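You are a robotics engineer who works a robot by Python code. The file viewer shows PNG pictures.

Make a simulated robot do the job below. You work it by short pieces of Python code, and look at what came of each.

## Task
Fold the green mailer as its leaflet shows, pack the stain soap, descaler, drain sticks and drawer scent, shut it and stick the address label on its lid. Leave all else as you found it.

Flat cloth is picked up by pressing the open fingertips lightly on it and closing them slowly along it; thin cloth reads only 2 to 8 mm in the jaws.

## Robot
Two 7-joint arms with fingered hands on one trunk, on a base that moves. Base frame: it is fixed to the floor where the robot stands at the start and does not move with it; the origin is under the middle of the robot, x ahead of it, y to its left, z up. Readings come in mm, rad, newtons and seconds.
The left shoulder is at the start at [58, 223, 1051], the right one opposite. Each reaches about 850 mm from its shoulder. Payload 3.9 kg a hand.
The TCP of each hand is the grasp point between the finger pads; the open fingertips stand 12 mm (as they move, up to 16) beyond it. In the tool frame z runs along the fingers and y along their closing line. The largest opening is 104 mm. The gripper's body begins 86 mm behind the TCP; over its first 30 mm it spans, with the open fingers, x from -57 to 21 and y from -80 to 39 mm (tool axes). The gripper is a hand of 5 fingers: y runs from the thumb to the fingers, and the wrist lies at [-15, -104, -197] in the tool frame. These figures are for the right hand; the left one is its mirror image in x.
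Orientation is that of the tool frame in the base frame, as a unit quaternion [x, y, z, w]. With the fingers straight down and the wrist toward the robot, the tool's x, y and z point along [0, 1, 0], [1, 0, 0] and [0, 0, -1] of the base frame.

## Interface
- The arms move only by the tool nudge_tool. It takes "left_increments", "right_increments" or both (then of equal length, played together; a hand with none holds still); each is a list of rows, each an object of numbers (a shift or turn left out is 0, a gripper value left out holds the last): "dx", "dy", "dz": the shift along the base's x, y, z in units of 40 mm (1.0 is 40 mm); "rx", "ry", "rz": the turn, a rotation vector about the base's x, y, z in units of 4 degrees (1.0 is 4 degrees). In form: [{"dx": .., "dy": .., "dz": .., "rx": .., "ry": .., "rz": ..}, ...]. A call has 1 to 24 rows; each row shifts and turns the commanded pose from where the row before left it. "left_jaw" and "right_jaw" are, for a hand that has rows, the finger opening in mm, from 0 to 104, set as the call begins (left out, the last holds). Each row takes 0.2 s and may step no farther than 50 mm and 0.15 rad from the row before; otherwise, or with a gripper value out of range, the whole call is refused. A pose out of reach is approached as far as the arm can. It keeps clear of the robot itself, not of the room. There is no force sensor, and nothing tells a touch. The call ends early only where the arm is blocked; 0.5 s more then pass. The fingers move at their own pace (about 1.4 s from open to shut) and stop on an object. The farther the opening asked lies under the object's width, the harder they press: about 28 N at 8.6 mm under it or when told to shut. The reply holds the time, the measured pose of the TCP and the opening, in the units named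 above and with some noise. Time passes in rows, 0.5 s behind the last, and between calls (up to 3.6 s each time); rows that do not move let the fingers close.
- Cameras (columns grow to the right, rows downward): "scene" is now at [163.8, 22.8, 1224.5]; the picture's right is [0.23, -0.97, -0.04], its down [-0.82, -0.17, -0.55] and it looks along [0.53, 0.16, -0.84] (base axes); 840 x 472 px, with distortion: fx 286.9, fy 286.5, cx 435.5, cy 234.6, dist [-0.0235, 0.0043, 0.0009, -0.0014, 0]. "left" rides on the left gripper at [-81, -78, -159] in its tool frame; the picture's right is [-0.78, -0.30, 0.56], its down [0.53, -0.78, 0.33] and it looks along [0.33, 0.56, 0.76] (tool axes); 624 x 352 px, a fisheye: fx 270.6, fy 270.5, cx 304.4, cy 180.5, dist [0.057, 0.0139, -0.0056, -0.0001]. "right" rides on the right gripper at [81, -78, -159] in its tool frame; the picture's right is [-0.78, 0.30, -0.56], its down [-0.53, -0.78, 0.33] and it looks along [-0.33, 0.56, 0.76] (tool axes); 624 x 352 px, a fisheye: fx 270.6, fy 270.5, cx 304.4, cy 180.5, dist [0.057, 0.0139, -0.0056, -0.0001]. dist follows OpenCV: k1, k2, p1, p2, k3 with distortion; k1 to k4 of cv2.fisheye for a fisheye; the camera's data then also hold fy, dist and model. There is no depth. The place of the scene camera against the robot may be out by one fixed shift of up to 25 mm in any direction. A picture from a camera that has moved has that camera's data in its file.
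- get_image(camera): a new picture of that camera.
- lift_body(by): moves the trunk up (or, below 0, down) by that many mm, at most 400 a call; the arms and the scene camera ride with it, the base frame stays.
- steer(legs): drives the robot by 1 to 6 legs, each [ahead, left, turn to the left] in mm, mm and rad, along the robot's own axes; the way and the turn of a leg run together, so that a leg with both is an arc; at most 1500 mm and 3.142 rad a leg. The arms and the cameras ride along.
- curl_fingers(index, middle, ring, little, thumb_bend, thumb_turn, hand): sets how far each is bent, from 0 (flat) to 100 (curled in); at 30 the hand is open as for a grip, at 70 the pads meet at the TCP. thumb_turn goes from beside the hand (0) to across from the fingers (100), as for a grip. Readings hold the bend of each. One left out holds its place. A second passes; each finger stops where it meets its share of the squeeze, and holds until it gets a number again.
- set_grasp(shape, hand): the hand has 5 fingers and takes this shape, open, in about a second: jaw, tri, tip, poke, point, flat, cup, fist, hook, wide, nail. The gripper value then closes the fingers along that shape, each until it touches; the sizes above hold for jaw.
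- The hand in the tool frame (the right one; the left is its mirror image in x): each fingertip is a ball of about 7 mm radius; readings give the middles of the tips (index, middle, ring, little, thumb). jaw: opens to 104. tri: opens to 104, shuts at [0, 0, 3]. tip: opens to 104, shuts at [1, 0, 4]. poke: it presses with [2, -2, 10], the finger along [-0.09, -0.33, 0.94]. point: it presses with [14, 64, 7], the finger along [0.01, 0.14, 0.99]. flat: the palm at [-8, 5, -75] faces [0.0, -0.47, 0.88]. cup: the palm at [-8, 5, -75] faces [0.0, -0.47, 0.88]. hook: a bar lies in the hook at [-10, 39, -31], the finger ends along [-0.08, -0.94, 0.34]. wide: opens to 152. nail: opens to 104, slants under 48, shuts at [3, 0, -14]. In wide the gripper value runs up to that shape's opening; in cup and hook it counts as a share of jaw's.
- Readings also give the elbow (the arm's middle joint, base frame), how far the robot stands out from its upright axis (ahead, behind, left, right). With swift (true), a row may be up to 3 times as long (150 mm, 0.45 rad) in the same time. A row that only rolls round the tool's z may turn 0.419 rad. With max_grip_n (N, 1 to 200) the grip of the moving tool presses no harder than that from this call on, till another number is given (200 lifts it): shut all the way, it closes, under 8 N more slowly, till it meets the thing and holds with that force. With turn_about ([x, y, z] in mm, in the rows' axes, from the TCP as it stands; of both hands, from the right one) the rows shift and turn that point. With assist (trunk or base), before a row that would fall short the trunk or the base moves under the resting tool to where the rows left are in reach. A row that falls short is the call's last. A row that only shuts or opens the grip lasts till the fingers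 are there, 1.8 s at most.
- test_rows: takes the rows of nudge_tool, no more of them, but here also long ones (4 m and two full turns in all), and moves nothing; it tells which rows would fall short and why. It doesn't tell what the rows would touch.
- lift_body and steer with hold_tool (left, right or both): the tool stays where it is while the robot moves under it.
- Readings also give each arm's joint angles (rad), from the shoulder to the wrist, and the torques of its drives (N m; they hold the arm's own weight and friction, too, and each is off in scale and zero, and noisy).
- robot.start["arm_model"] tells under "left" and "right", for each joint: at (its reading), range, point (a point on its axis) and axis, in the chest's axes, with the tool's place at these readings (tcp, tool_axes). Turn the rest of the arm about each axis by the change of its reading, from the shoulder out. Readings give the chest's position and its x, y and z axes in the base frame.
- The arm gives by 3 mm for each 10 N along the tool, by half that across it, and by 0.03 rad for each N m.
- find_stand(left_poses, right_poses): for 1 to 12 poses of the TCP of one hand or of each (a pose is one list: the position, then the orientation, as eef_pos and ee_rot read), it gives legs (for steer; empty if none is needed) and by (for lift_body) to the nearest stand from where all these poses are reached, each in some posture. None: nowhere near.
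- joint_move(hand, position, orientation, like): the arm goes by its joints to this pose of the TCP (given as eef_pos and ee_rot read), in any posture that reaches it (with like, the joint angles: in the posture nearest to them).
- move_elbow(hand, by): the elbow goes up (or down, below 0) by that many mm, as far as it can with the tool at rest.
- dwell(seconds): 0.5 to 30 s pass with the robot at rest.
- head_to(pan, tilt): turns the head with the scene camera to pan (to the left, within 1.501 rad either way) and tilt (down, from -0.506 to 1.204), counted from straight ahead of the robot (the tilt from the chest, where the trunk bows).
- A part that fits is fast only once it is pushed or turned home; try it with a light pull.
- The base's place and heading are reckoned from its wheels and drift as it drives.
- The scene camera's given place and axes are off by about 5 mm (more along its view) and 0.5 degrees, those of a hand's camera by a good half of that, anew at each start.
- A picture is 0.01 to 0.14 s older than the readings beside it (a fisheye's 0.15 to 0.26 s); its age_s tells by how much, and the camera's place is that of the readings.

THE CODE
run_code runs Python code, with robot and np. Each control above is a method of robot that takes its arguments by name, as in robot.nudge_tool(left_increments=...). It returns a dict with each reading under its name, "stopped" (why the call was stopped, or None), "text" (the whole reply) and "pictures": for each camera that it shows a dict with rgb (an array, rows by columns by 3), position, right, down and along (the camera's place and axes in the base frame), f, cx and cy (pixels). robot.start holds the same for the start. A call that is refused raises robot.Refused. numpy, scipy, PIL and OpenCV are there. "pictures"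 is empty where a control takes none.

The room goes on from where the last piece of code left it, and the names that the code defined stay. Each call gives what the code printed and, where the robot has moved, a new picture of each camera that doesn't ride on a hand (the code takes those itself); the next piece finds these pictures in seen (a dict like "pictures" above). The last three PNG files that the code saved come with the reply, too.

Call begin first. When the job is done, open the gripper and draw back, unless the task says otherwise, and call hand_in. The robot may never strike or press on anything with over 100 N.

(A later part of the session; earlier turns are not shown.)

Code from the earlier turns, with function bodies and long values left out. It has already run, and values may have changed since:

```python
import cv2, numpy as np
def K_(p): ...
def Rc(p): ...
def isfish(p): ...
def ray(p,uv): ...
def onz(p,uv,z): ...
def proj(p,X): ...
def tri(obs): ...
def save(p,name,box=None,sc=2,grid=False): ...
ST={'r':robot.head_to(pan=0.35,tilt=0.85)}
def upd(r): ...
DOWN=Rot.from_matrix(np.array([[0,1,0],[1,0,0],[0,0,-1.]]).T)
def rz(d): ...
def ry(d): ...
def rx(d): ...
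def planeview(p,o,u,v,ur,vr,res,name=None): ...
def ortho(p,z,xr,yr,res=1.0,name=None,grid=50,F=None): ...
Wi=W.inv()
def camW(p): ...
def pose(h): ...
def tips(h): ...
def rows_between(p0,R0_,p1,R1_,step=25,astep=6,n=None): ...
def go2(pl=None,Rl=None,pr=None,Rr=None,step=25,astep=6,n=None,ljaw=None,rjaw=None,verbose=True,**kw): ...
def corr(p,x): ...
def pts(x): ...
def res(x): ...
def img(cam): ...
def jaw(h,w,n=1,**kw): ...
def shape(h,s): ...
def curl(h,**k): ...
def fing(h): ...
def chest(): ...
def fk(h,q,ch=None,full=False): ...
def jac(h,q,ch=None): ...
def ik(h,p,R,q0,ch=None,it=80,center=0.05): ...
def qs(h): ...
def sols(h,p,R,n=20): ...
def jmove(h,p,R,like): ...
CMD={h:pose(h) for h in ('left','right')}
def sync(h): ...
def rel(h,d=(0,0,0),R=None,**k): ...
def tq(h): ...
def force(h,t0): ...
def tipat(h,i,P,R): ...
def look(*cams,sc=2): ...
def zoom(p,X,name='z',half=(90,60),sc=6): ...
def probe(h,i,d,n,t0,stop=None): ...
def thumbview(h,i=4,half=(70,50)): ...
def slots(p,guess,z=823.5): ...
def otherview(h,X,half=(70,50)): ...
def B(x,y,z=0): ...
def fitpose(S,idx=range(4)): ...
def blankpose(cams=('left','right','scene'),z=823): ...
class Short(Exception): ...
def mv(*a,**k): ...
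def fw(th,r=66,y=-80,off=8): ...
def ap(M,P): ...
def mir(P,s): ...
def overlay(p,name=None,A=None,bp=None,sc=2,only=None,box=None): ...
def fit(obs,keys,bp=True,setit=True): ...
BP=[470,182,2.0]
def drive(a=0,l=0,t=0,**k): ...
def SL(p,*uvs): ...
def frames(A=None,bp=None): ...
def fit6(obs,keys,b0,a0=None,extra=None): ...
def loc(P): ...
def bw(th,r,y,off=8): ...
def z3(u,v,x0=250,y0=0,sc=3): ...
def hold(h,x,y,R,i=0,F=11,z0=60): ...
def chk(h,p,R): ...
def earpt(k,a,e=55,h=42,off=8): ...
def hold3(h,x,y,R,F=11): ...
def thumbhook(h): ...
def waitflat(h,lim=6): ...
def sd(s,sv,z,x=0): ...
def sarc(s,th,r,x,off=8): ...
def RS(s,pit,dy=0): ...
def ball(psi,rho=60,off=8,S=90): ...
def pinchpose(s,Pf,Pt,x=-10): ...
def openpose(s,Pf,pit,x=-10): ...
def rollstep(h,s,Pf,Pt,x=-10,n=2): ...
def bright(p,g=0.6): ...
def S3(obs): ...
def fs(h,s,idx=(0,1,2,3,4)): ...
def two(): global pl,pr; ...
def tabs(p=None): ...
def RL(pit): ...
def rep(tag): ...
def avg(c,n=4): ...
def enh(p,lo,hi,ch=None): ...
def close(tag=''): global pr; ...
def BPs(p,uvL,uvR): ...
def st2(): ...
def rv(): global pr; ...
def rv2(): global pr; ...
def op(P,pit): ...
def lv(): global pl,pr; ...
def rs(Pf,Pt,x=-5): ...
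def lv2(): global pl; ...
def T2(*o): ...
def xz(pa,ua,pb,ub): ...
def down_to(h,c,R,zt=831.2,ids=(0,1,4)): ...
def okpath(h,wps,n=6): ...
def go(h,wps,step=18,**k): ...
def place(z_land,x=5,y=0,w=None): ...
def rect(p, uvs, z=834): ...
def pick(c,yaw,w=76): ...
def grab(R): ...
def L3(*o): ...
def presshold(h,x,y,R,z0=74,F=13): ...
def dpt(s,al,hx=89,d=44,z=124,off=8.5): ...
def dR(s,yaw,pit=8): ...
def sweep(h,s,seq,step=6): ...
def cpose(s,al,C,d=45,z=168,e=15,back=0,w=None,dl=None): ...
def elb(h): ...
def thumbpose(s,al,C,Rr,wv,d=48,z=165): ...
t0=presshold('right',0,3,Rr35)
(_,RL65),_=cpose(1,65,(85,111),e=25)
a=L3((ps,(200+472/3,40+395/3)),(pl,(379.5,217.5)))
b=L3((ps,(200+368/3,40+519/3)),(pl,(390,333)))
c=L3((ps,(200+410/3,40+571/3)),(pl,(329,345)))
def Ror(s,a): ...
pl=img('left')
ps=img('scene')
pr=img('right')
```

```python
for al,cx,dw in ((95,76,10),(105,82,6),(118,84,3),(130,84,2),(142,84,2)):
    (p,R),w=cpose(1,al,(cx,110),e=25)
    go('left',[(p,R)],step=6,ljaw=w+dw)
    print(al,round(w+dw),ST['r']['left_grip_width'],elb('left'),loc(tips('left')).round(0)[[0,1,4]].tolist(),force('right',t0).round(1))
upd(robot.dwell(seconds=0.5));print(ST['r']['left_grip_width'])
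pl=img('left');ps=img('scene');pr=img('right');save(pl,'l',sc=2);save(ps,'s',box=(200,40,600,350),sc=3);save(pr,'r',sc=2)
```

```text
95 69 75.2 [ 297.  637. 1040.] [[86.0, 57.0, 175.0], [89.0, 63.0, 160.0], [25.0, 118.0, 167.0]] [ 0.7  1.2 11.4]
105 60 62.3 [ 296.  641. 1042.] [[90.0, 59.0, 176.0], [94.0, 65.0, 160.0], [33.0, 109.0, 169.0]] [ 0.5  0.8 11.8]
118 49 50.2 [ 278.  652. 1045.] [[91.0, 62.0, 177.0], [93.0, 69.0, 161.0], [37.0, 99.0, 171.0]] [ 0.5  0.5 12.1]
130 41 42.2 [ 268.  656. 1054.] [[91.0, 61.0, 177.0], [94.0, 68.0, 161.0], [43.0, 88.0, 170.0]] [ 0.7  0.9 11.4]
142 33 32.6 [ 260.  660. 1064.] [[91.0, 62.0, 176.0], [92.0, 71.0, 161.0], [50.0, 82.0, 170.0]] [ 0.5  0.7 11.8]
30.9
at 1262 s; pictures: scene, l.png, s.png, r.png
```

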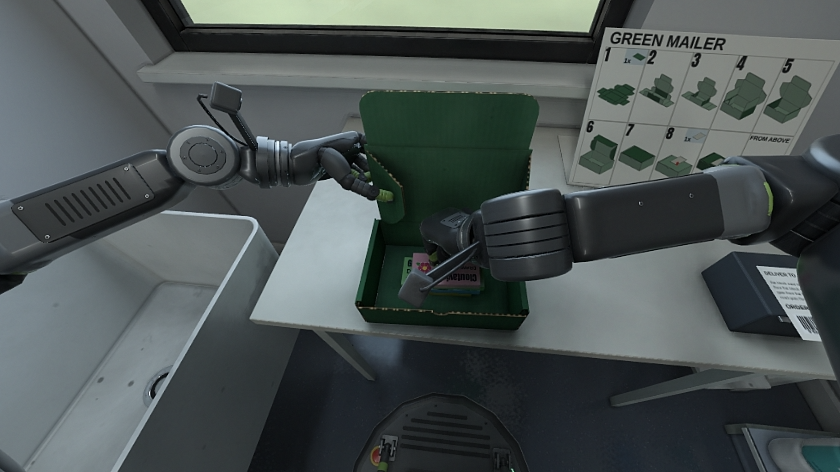

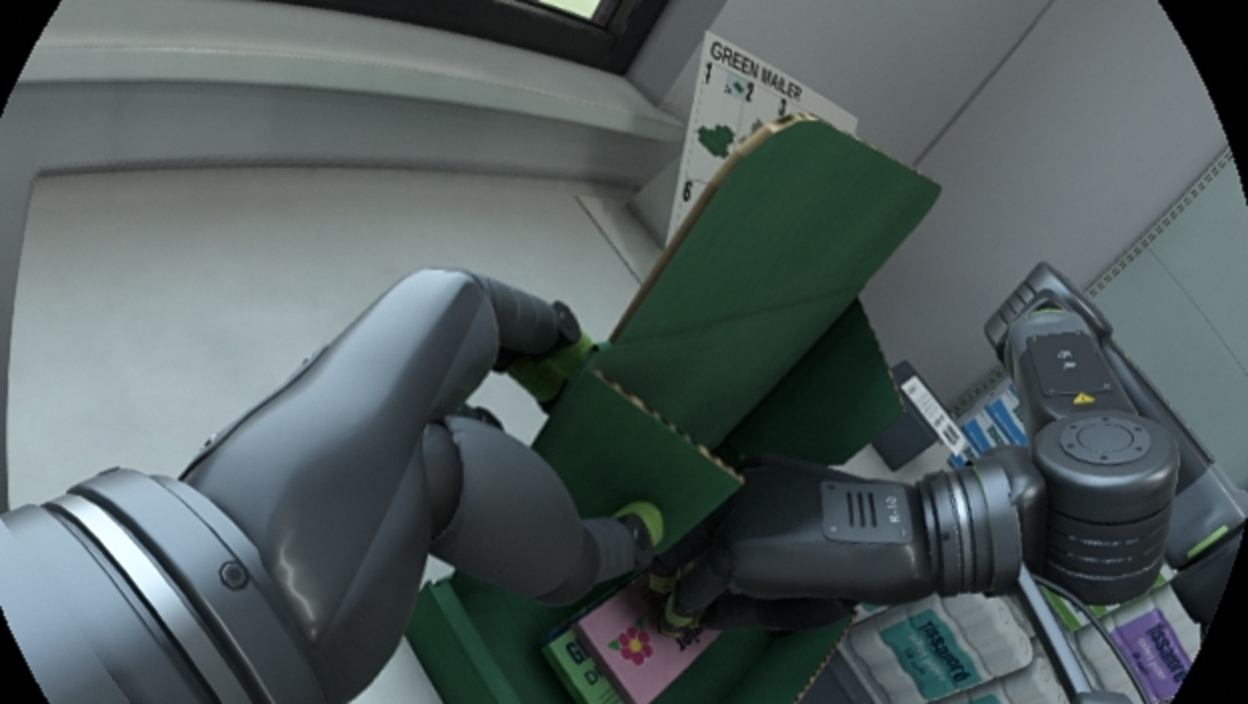

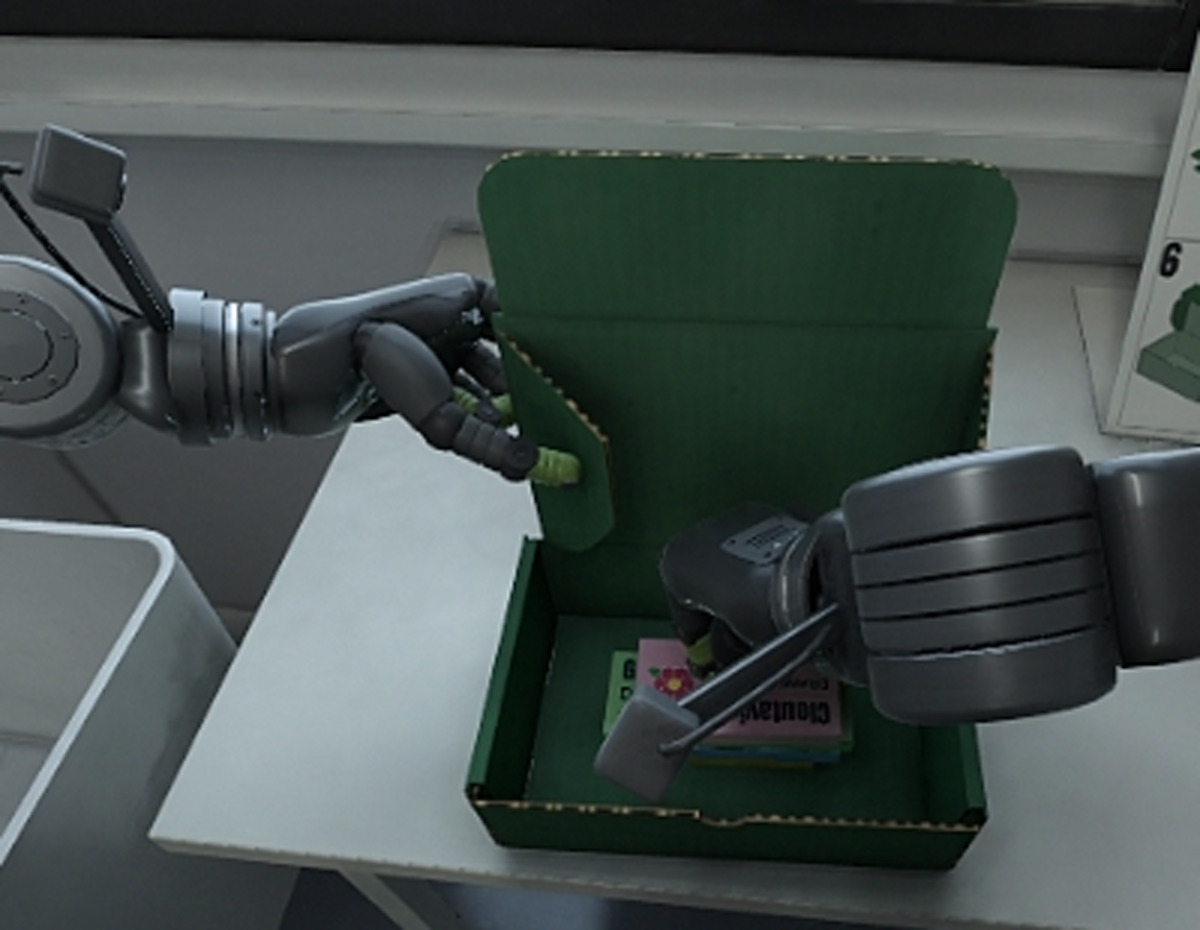

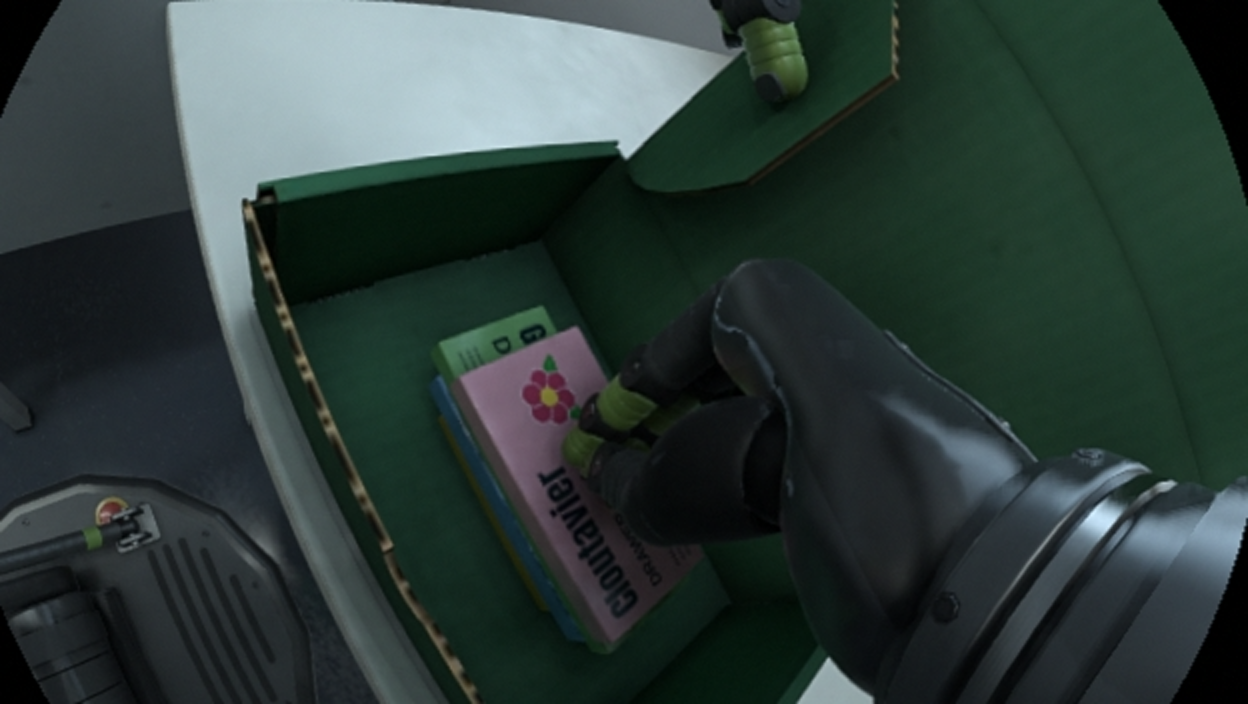

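```python
a=L3((ps,(200+503/3,40+334/3)),(pl,(297,186)));b=L3((ps,(200+607/3,40+441/3)),(pl,(371.5,240)),(pr,(448,38)))
print(a,b,np.degrees(np.arctan2(a[0][0]-b[0][0],(b[0][1]-a[0][1]))))
for al in (125,105,85):
    (p,R),w=cpose(1,al,(87,110),e=25)
    go('left',[(p,R)],step=8,ljaw=w+8)
jaw('left',98,n=3)
p,R=CMD['left']
go('left',[(p+rz(BP[2]).apply([12,30,0]),R),(p+rz(BP[2]).apply([15,110,15]),R)],step=14,ljaw=104)
print(elb('left'))
pl=img('left');ps=img('scene');pr=img('right');save(pl,'l',sc=2);save(ps,'s',box=(200,40,600,350),sc=3);save(pr,'r',sc=2)
```

```text
([80.3, 105.4, 218.0], [0.3, 0.3]) ([36.1, 55.8, 198.3], [0.7, 0.6, 0.9]) 138.29484097634037
[ 297.  642. 1049.]
at 1269 s; pictures: scene, l.png, s.png, r.png
```

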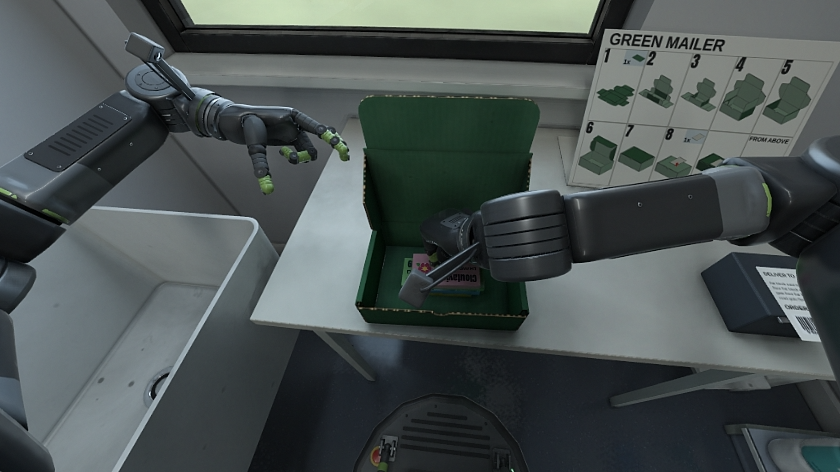

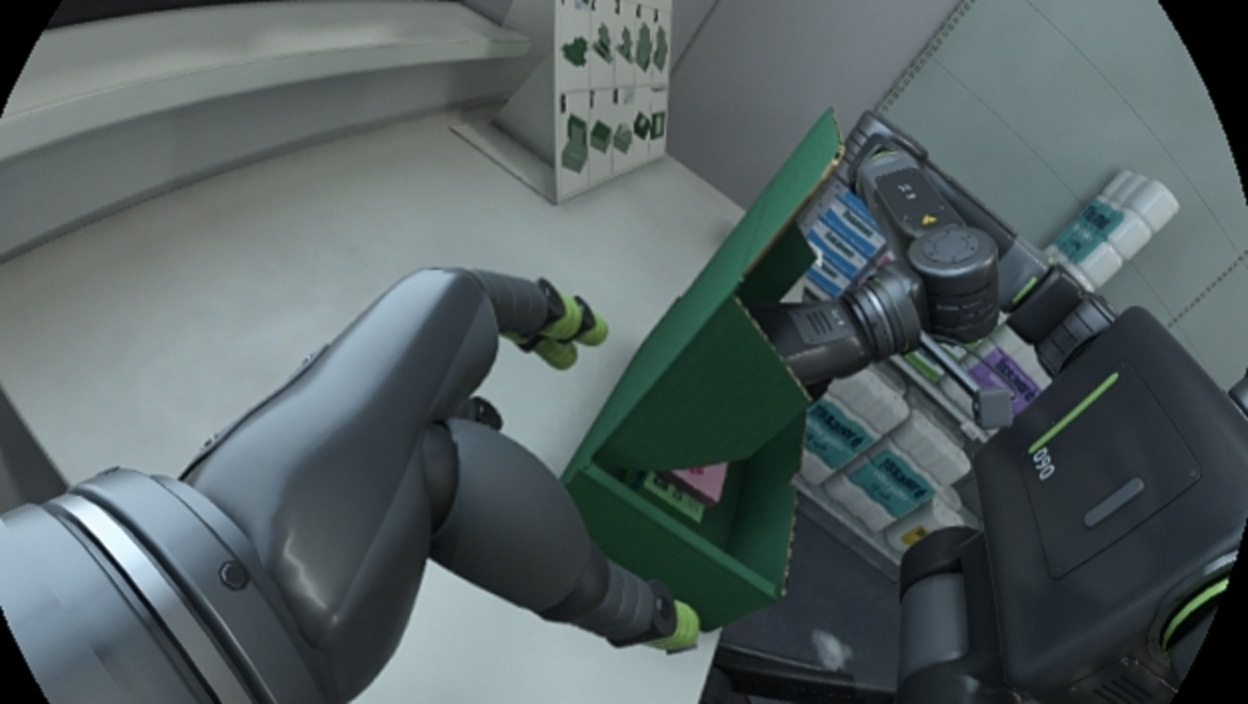

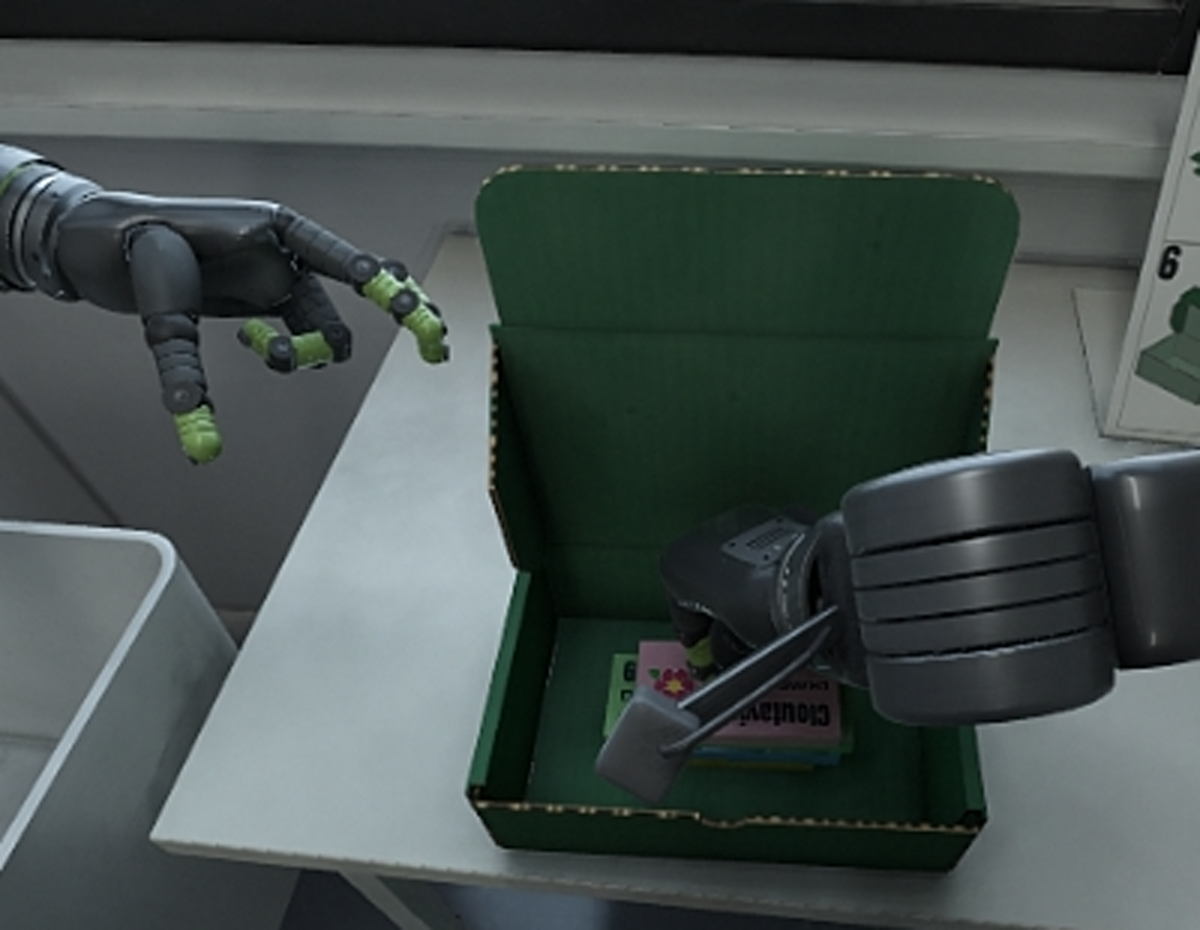

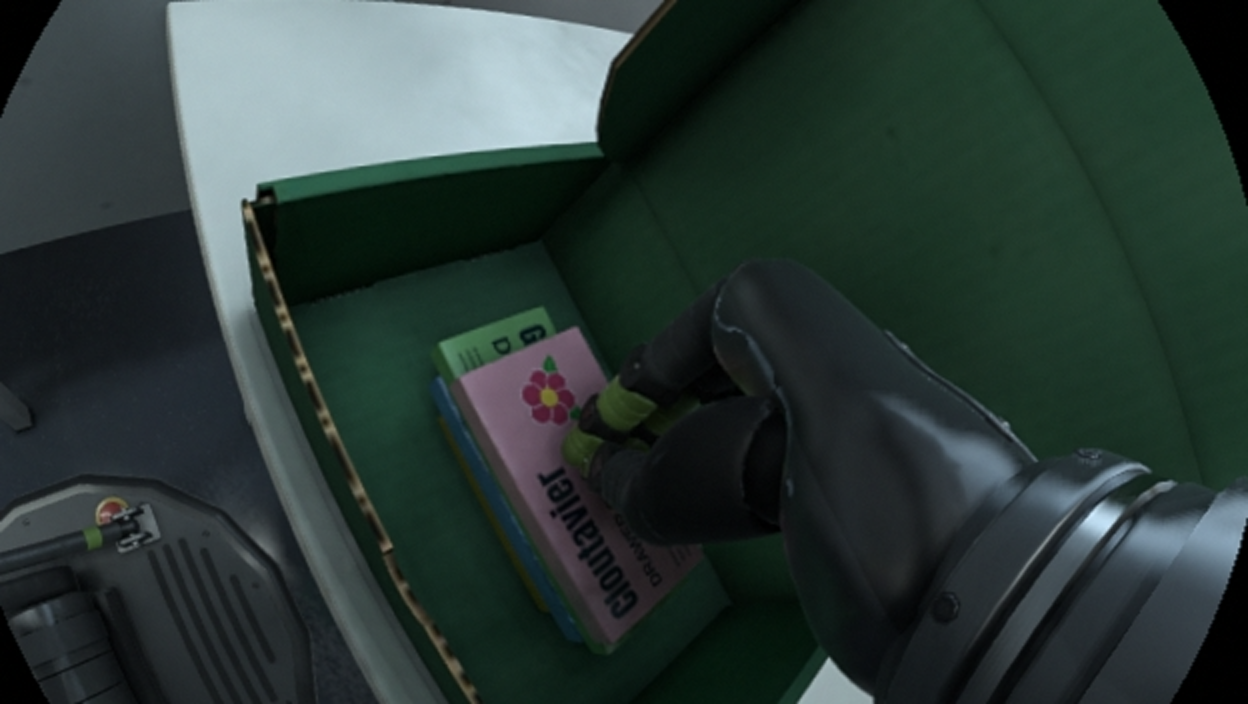

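```python
print('DL crease',L3((ps,(200+497/3,40+345/3)),(pl,(368,148.5))),'tip top',L3((ps,(200+492/3,40+490/3)),(pl,(405,199))),'tip bot',L3((ps,(200+517/3,40+568/3)),(pr,(305,33))))
print('DR tip',L3((ps,(200+982/3,40+440/3)),(pl,(408,130))))
p,R=CMD['right']
go('right',[(p+[0,0,14],R),(p+[-25,5,45],R),(B(-40,0,200),R),(B(-45,-20,250),rz(BP[2]+45)*DOWN),(B(-35,-220,250),rz(BP[2]+70)*DOWN)],step=18)
ps=img('scene');pl=img('left');pr=img('right');save(ps,'s',box=(260,60,600,350),sc=3);save(pl,'l',sc=2);save(pr,'r',sc=2)
```

```text
DL crease ([74.5, 107.4, 218.1], [0.4, 0.4]) tip top ([9.3, 101.0, 195.3], [0.1, 0.1]) tip bot ([5.6, 99.1, 145.9], [0.1, 0.1])
DR tip ([19.0, -94.9, 206.2], [13.4, 13.4])
at 1278 s; pictures: scene, s.png, l.png, r.png
```

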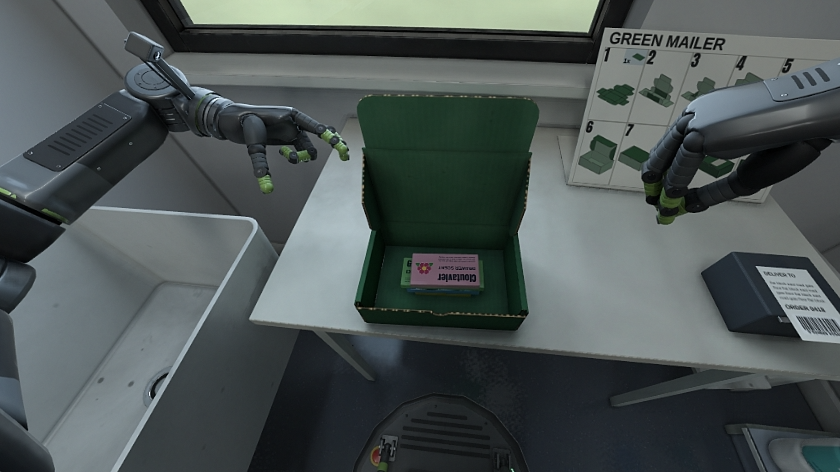

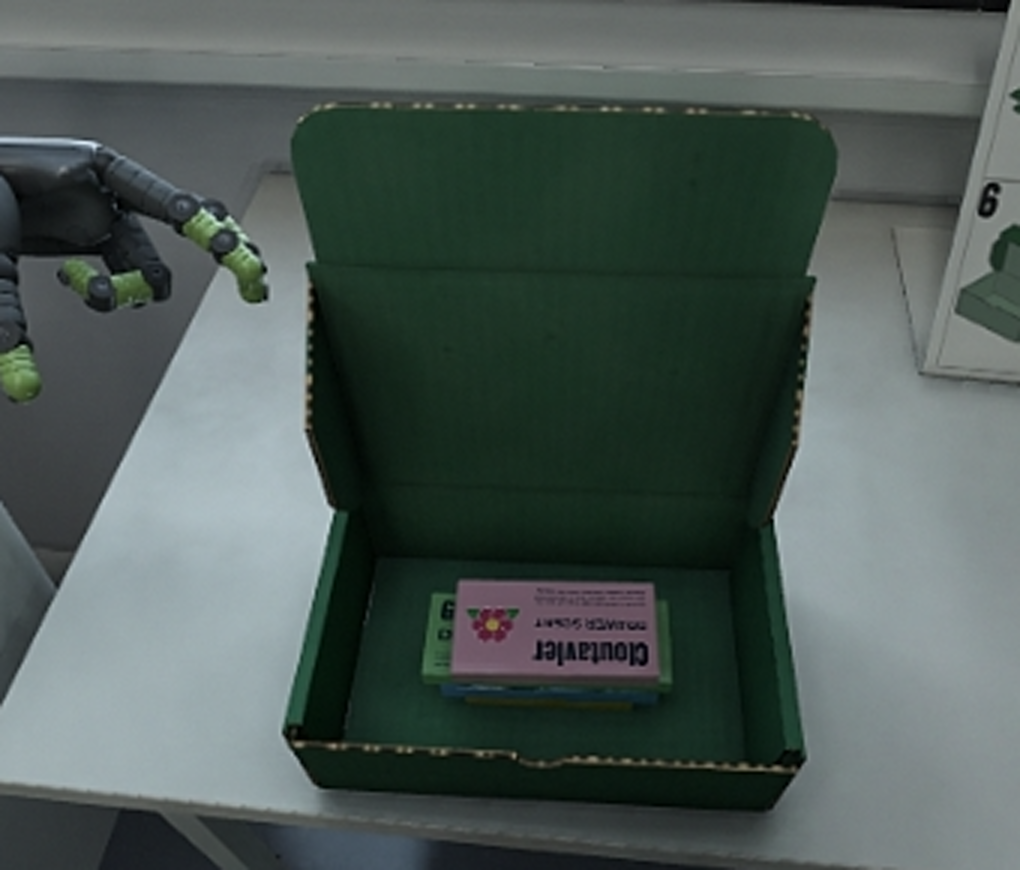

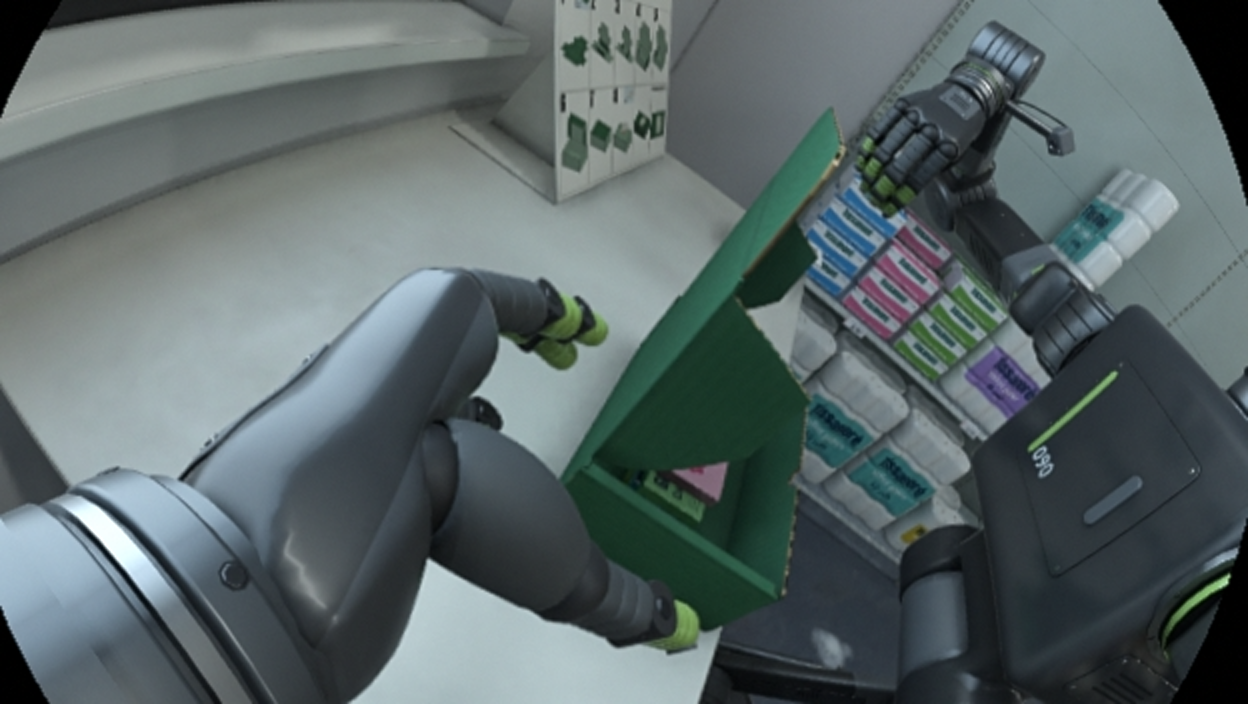

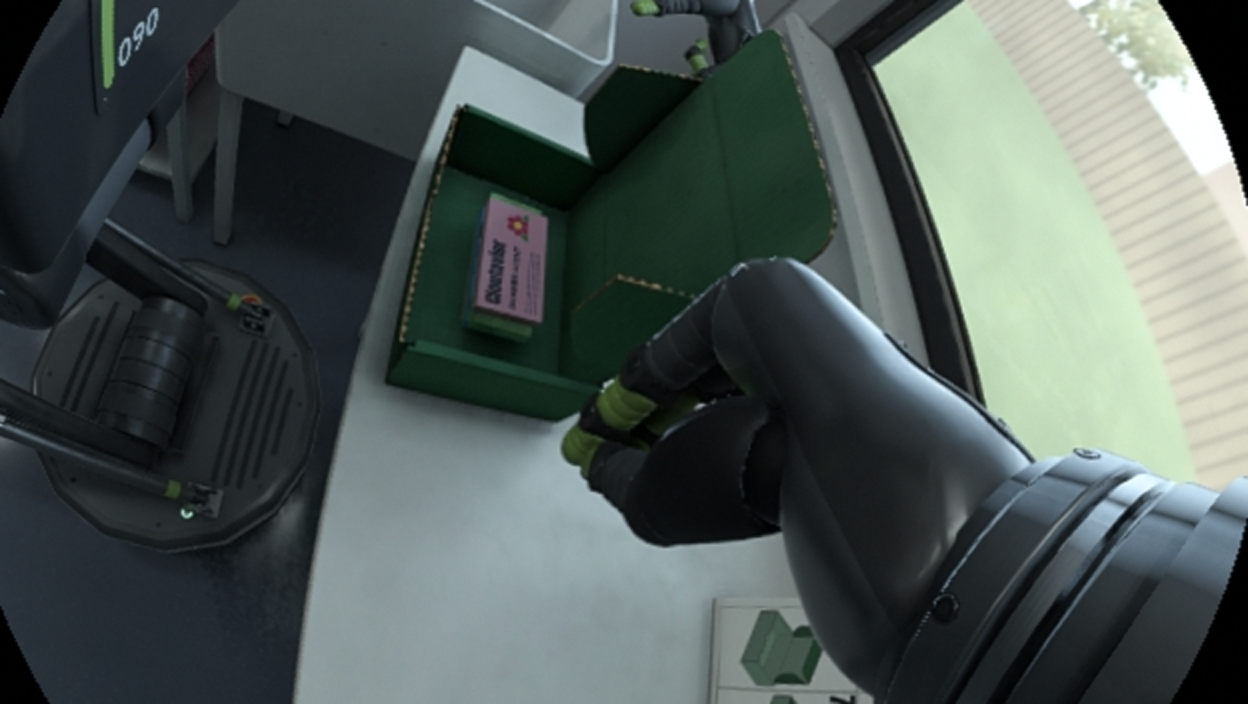

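```python
print(ST['r']['trunk travel left (down, up)'])
HG=np.array([79.,75.])
def tk(th,ph,d=60,off=0):
    t=np.radians(th);a=np.radians(th-ph)
    return HG+150*np.array([-np.cos(t),np.sin(t)])+d*np.array([-np.cos(a),np.sin(a)])+off*np.array([np.sin(a),np.cos(a)])
def Rp(yaw,p): return rz(BP[2]+yaw)*ry(-p)*DOWN
print(Rp(0,30).as_matrix().round(2))
seq=[(88,0,18),(80,10,30),(82,30,42),(85,55,55),(87,75,65),(88,90,72)]
for h,yy in (('right',-10),('left',10)):
  for sh in ([-100,-70,0],[-100,-20,0],[-100,-70,80]):
    print(h,sh);q=qs(h)
    for th,ph,p in seq:
        x,z=tk(th,ph);R=Rp(0,p)
        q,e,m,PP=ik(h,B(x,yy,z)-np.array(sh),R,q);print(' ',q.round(2),round(e,1),round(m,2),(PP[3]+sh).round(0),(PP[5]+sh).round(0))
print(ST['r']['chest position'],Wi.apply(ST['r']['chest position']))
```

```text
[-231.0, 160.0]
[[-0.05  0.86  0.5 ]
 [ 1.    0.04  0.03]
 [ 0.    0.5  -0.87]]
right [-100, -70, 0]
  [ 2.12  0.08 -1.6   1.61  1.07 -1.49  1.52] 0.0 0.48 [ 341. -163. 1257.] [ 373.  138. 1262.]
  [ 2.17  0.08 -1.67  1.88  0.88 -1.59  1.79] 0.0 0.42 [ 335. -163. 1270.] [ 306.  135. 1220.]
  [ 2.14  0.04 -1.75  2.01  0.64 -1.74  1.94] 0.0 0.27 [ 340. -149. 1259.] [ 274.  133. 1170.]
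  [ 1.79  0.02 -1.69  2.07  0.09 -1.99  1.73] 0.0 0.02 [ 372. -143. 1151.] [ 255.  132. 1104.]
  [ 0.73 -0.11 -1.13  2.05 -0.98 -1.42  0.85] 0.0 0.29 [ 245. -104.  857.] [ 252.  132. 1048.]
  [ 0.65 -0.06 -1.15  2.01 -1.16 -1.28  0.99] 0.0 0.34 [ 225. -119.  840.] [ 256.  132. 1006.]
right [-100, -20, 0]
  [ 2.11  0.23 -1.6   1.75  1.06 -1.48  1.51] 0.0 0.52 [ 338. -163. 1253.] [ 373.  138. 1262.]
  [ 2.16  0.24 -1.67  2.02  0.86 -1.59  1.77] 0.0 0.42 [ 332. -164. 1265.] [ 306.  135. 1220.]
  [ 2.12  0.2  -1.74  2.15  0.6  -1.74  1.92] 0.0 0.27 [ 340. -151. 1253.] [ 274.  133. 1170.]
  [ 1.61  0.19 -1.56  2.22 -0.1  -1.98  1.52] 0.0 0.03 [ 372. -147. 1094.] [ 255.  132. 1104.]
  [ 0.66 -0.   -1.04  2.2  -0.93 -1.36  0.79] 0.0 0.31 [230. -88. 841.] [ 252.  132. 1048.]
  [ 0.57  0.05 -1.06  2.15 -1.12 -1.2   0.94] 0.0 0.36 [ 206. -106.  826.] [ 256.  132. 1006.]
right [-100, -70, 80]
  [ 1.94  0.08 -1.64  1.7   0.88 -1.5   1.63] 0.0 0.49 [ 362. -164. 1282.] [ 373.  138. 1262.]
  [ 1.97  0.06 -1.74  1.93  0.67 -1.66  1.87] 0.0 0.35 [ 361. -155. 1287.] [ 306.  135. 1220.]
  [ 1.8   0.03 -1.75  2.02  0.32 -1.87  1.86] 0.0 0.14 [ 372. -146. 1233.] [ 274.  133. 1170.]
  [ 0.66 -0.09 -1.13  2.03 -0.89 -1.47  0.88] 0.0 0.31 [ 229. -110.  924.] [ 255.  132. 1104.]
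  [ 0.53 -0.04 -1.15  1.97 -1.16 -1.25  1.04] 0.0 0.36 [ 192. -126.  900.] [ 252.  132. 1048.]
  [ 0.5   0.   -1.18  1.88 -1.35 -1.18  1.22] 0.0 0.4 [ 183. -140.  895.] [ 256.  132. 1006.]
left [-100, -70, 0]
  [ 2.08  0.67 -1.55  2.01  1.04 -1.5   1.39] 0.0 0.5 [ 290.  478. 1221.] [ 371.  188. 1262.]
  [ 2.09  0.71 -1.61  2.29  0.81 -1.6   1.61] 0.0 0.23 [ 283.  487. 1220.] [ 303.  185. 1220.]
  [ 1.98  0.7  -1.64  2.44  0.47 -1.75  1.7 ] 0.0 0.08 [ 296.  484. 1192.] [ 271.  183. 1170.]
  [ 1.09  0.56 -1.05  2.51 -0.32 -1.79  1.06] 1.2 0.0 [290. 449. 965.] [ 253.  182. 1104.]
  [ 0.48  0.31 -0.72  2.49 -0.74 -1.26  0.72] 0.0 0.02 [179. 376. 826.] [ 249.  182. 1048.]
  [ 0.33  0.32 -0.7   2.43 -0.95 -1.02  0.87] 0.0 0.08 [134. 380. 810.] [ 254.  182. 1006.]
left [-100, -20, 0]
  [ 2.12  0.52 -1.6   1.94  1.05 -1.52  1.48] 0.0 0.49 [ 309.  484. 1242.] [ 371.  188. 1262.]
  [ 2.16  0.52 -1.67  2.21  0.85 -1.63  1.73] 0.0 0.3 [ 304.  486. 1250.] [ 303.  185. 1220.]
  [ 2.1   0.49 -1.75  2.35  0.56 -1.78  1.86] 0.0 0.16 [ 317.  475. 1236.] [ 271.  183. 1170.]
  [ 1.23  0.41 -1.23  2.42 -0.35 -1.91  1.13] 0.0 0.09 [327. 453. 989.] [ 252.  182. 1104.]
  [ 0.51  0.15 -0.83  2.4  -0.87 -1.29  0.68] 0.0 0.11 [190. 372. 820.] [ 249.  182. 1048.]
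  [ 0.41  0.2  -0.85  2.35 -1.06 -1.1   0.86] 0.0 0.17 [157. 391. 809.] [ 254.  182. 1006.]
left [-100, -70, 80]
  [ 1.87  0.69 -1.57  2.1   0.82 -1.5   1.48] 0.0 0.41 [ 304.  483. 1247.] [ 371.  188. 1262.]
  [ 1.82  0.71 -1.62  2.35  0.52 -1.66  1.66] 0.0 0.16 [ 303.  488. 1231.] [ 303.  185. 1220.]
  [ 1.37  0.68 -1.38  2.46  0.01 -1.81  1.43] 0.0 0.06 [ 301.  480. 1118.] [ 271.  183. 1170.]
  [ 0.48  0.4  -0.79  2.46 -0.67 -1.37  0.83] 0.0 0.05 [172. 403. 912.] [ 252.  182. 1104.]
  [ 0.24  0.37 -0.73  2.38 -0.98 -1.03  0.97] 0.0 0.13 [104. 394. 887.] [ 249.  182. 1048.]
  [ 0.16  0.38 -0.72  2.28 -1.26 -0.89  1.22] 0.0 0.23 [ 79. 398. 885.] [ 254.  182. 1006.]
[51.7, 163.5, 1115.9] [ 105.685  135.04  1115.9  ]
at 1278 s; pictures: none, as the robot has not moved
```

```python
p,R=CMD['left']
wp=[(p+[0,60,30],R),(B(70,370,200),Rp(-90,20))]
print(okpath('left',wp));go('left',wp,step=20)
print(elb('left'))
drive(a=-100,l=-70)
print(elb('left'),elb('right'),loc(pose('left')[0]),loc(pose('right')[0]))
upd(robot.head_to(pan=0.2,tilt=0.75))
ps=img('scene');pl=img('left');pr=img('right');save(ps,'s',sc=2);save(pl,'l',sc=2);save(pr,'r',sc=2)
```

```text
(np.True_, np.float64(0.0), np.float64(0.21))
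[ 230.  673. 1084.]
None [13.617 66.118  0.   ] 0.355
[ 135.  603. 1086.] [ 189. -454. 1121.] [-26.097 303.186 199.6  ] [-133.777 -285.572  251.3  ]
at 1286 s; pictures: scene, s.png, l.png, r.png
```

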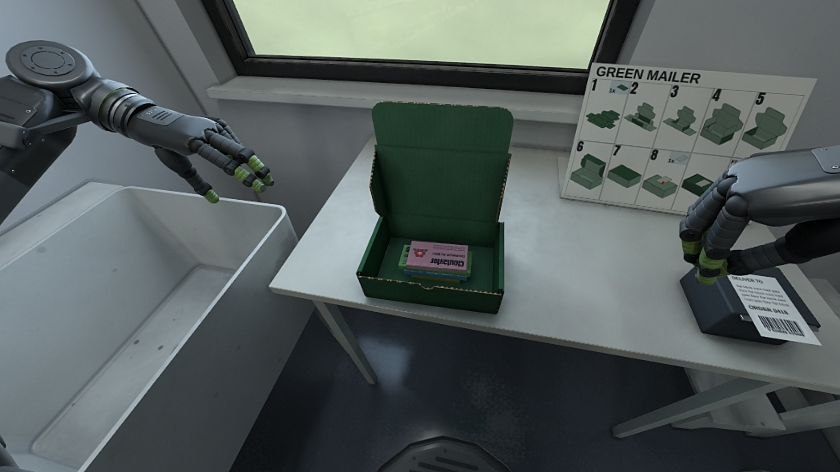

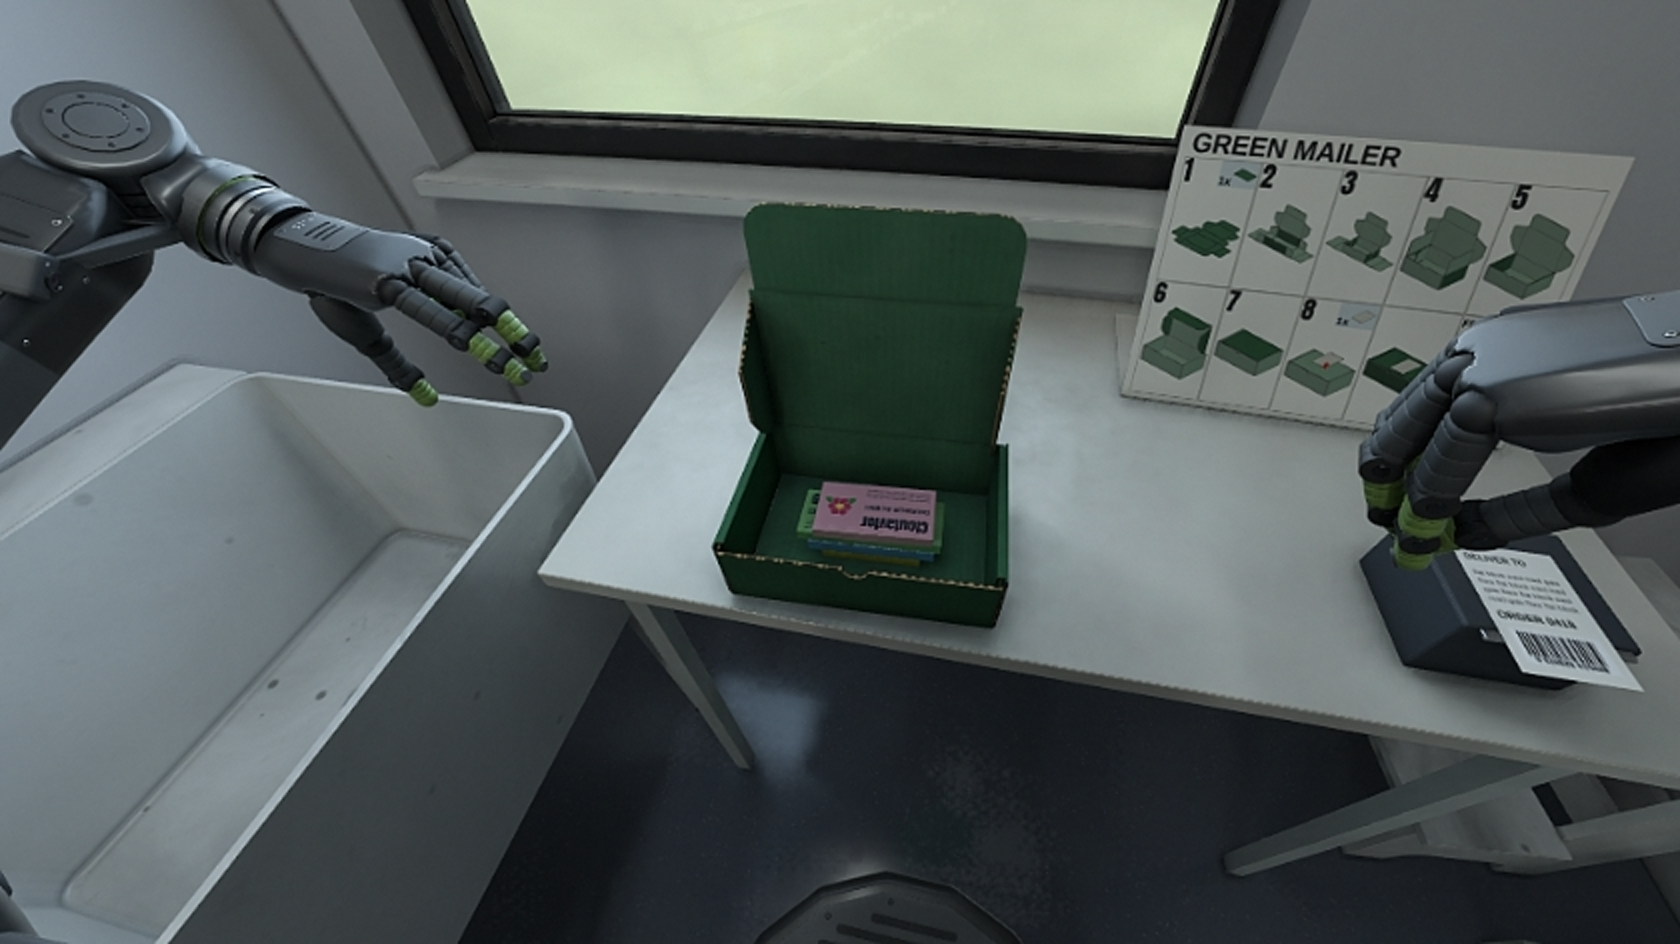

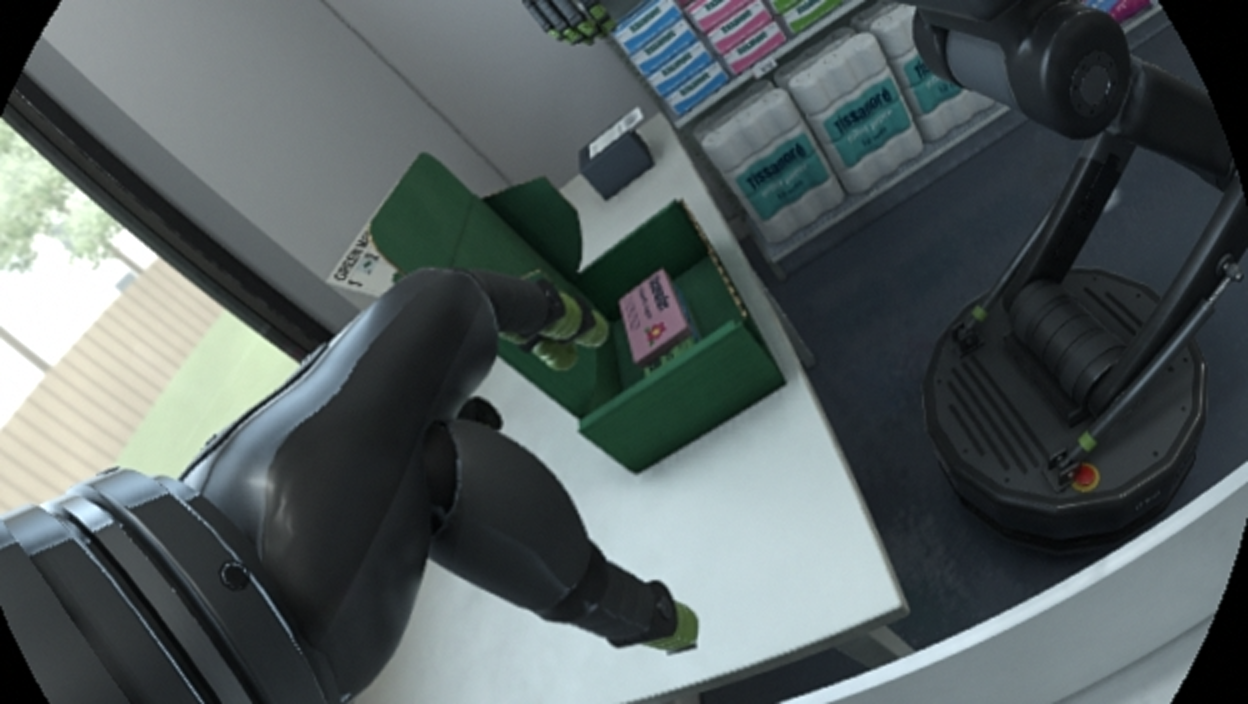

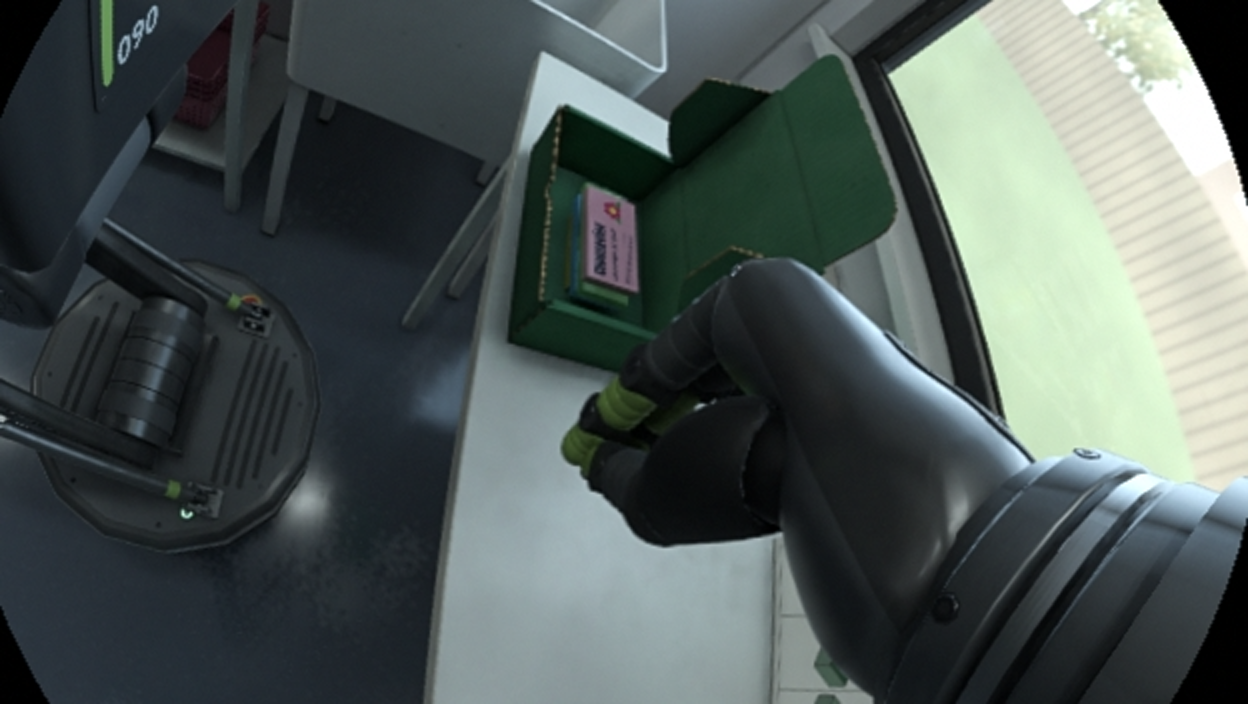

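```python
print(BPs(ps,(366,296.5),(497,314)))
print('FLb',L3((ps,(366,296.5)),(pl,(392.5,191.5))),'FRb',L3((ps,(497,314)),(pr,(254,170.5))))
print('TL',L3((ps,(375,145)),(pr,(388,46))),'TR',L3((ps,(511,154)),(pl,(241,99))))
print('FLt',L3((ps,(356.5,273)),(pr,(280,54))),'FRt',L3((ps,(504,293)),(pl,(340,100))))
print('BLb',loc(onz(pl,[(319,236)],822)))
seq=[(88,0,18),(80,10,28),(82,30,36),(85,55,40),(87,75,42),(88,85,42)]
for yaw in (0,20):
    q=qs('right')
    for th,ph,p in seq:
        x,z=tk(th,ph);R=Rp(yaw,p)
        q,e,m,PP=ik('right',B(x,-10,z),R,q);print(' ',q.round(2),round(e,1),round(m,2),(PP[3]).round(0),(PP[5]).round(0))
```

```text
([np.float64(463.1), np.float64(165.8), np.float64(2.6)], np.float64(241.83781447943034))
FLb ([-70.6, 120.5, -3.9], [1.0, 1.0]) FRb ([-73.5, -122.4, 0.6], [1.5, 1.5])
TL ([83.4, 108.7, 223.2], [0.0, 0.0]) TR ([82.5, -112.1, 219.9], [3.4, 3.4])
FLt ([-71.4, 122.2, 69.8], [2.0, 2.0]) FRt ([-74.9, -123.5, 71.5], [0.5, 0.5])
BLb [[ 79.114 123.057   0.   ]]
  [ 2.12  0.09 -1.61  1.63  1.07 -1.49  1.54] 0.0 0.49 [ 344. -163. 1259.] [ 373.  138. 1262.]
  [ 2.18  0.09 -1.67  1.87  0.93 -1.58  1.78] 0.0 0.43 [ 336. -163. 1274.] [ 310.  135. 1226.]
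  [ 2.17  0.06 -1.72  1.98  0.78 -1.67  1.91] 0.0 0.34 [ 338. -153. 1271.] [ 283.  134. 1191.]
  [ 2.13  0.03 -1.77  2.04  0.68 -1.74  1.99] 0.0 0.27 [ 344. -144. 1260.] [ 269.  133. 1160.]
  [ 2.07  0.01 -1.8   2.05  0.59 -1.8   2.01] 0.0 0.21 [ 352. -138. 1241.] [ 265.  133. 1136.]
  [ 2.03  0.01 -1.8   2.05  0.55 -1.81  2.  ] 0.0 0.2 [ 357. -138. 1230.] [ 266.  133. 1127.]
  [ 1.95  0.23 -1.44  1.71  1.01 -1.31  1.18] 0.0 0.64 [ 359. -212. 1210.] [ 391.   85. 1262.]
  [ 1.94  0.28 -1.47  1.99  0.78 -1.37  1.42] 0.0 0.53 [ 357. -227. 1205.] [ 329.   74. 1226.]
  [ 1.86  0.29 -1.48  2.11  0.54 -1.45  1.51] 0.0 0.4 [ 363. -230. 1179.] [ 304.   67. 1191.]
  [ 1.75  0.29 -1.48  2.17  0.36 -1.51  1.51] 0.0 0.34 [ 369. -228. 1143.] [ 291.   64. 1160.]
  [ 1.6   0.28 -1.44  2.2   0.22 -1.54  1.44] 0.0 0.32 [ 370. -226. 1097.] [ 286.   63. 1136.]
  [ 1.51  0.27 -1.4   2.19  0.16 -1.55  1.37] 0.0 0.32 [ 368. -224. 1070.] [ 288.   63. 1127.]
at 1286 s; pictures: none, as the robot has not moved
```

```python
BP[:]=[463.3,166.3,2.7]
shape('right','tri');jaw('right',60,n=3)
wp=[(B(-60,-230,330),Rp(40,10)),(B(30,-60,360),Rp(5,18)),(B(66,-10,330),Rp(0,18))]
print(okpath('right',wp));go('right',wp,step=20)
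p,R=CMD['left'];go('left',[(B(-10,300,250),Rp(-90,25))],step=20)
print(elb('right'),elb('left'),qs('right'))
ps=img('scene');pl=img('left');pr=img('right');save(ps,'s',sc=2);save(pl,'l',sc=2);save(pr,'r',sc=2)
```

```text
(np.True_, np.float64(0.0), np.float64(0.33))
[ 352. -161. 1238.] [ 175.  592. 1083.] [ 2.053  0.073 -1.375  1.571  0.993 -1.656  1.377]
at 1300 s; pictures: scene, s.png, l.png, r.png
```

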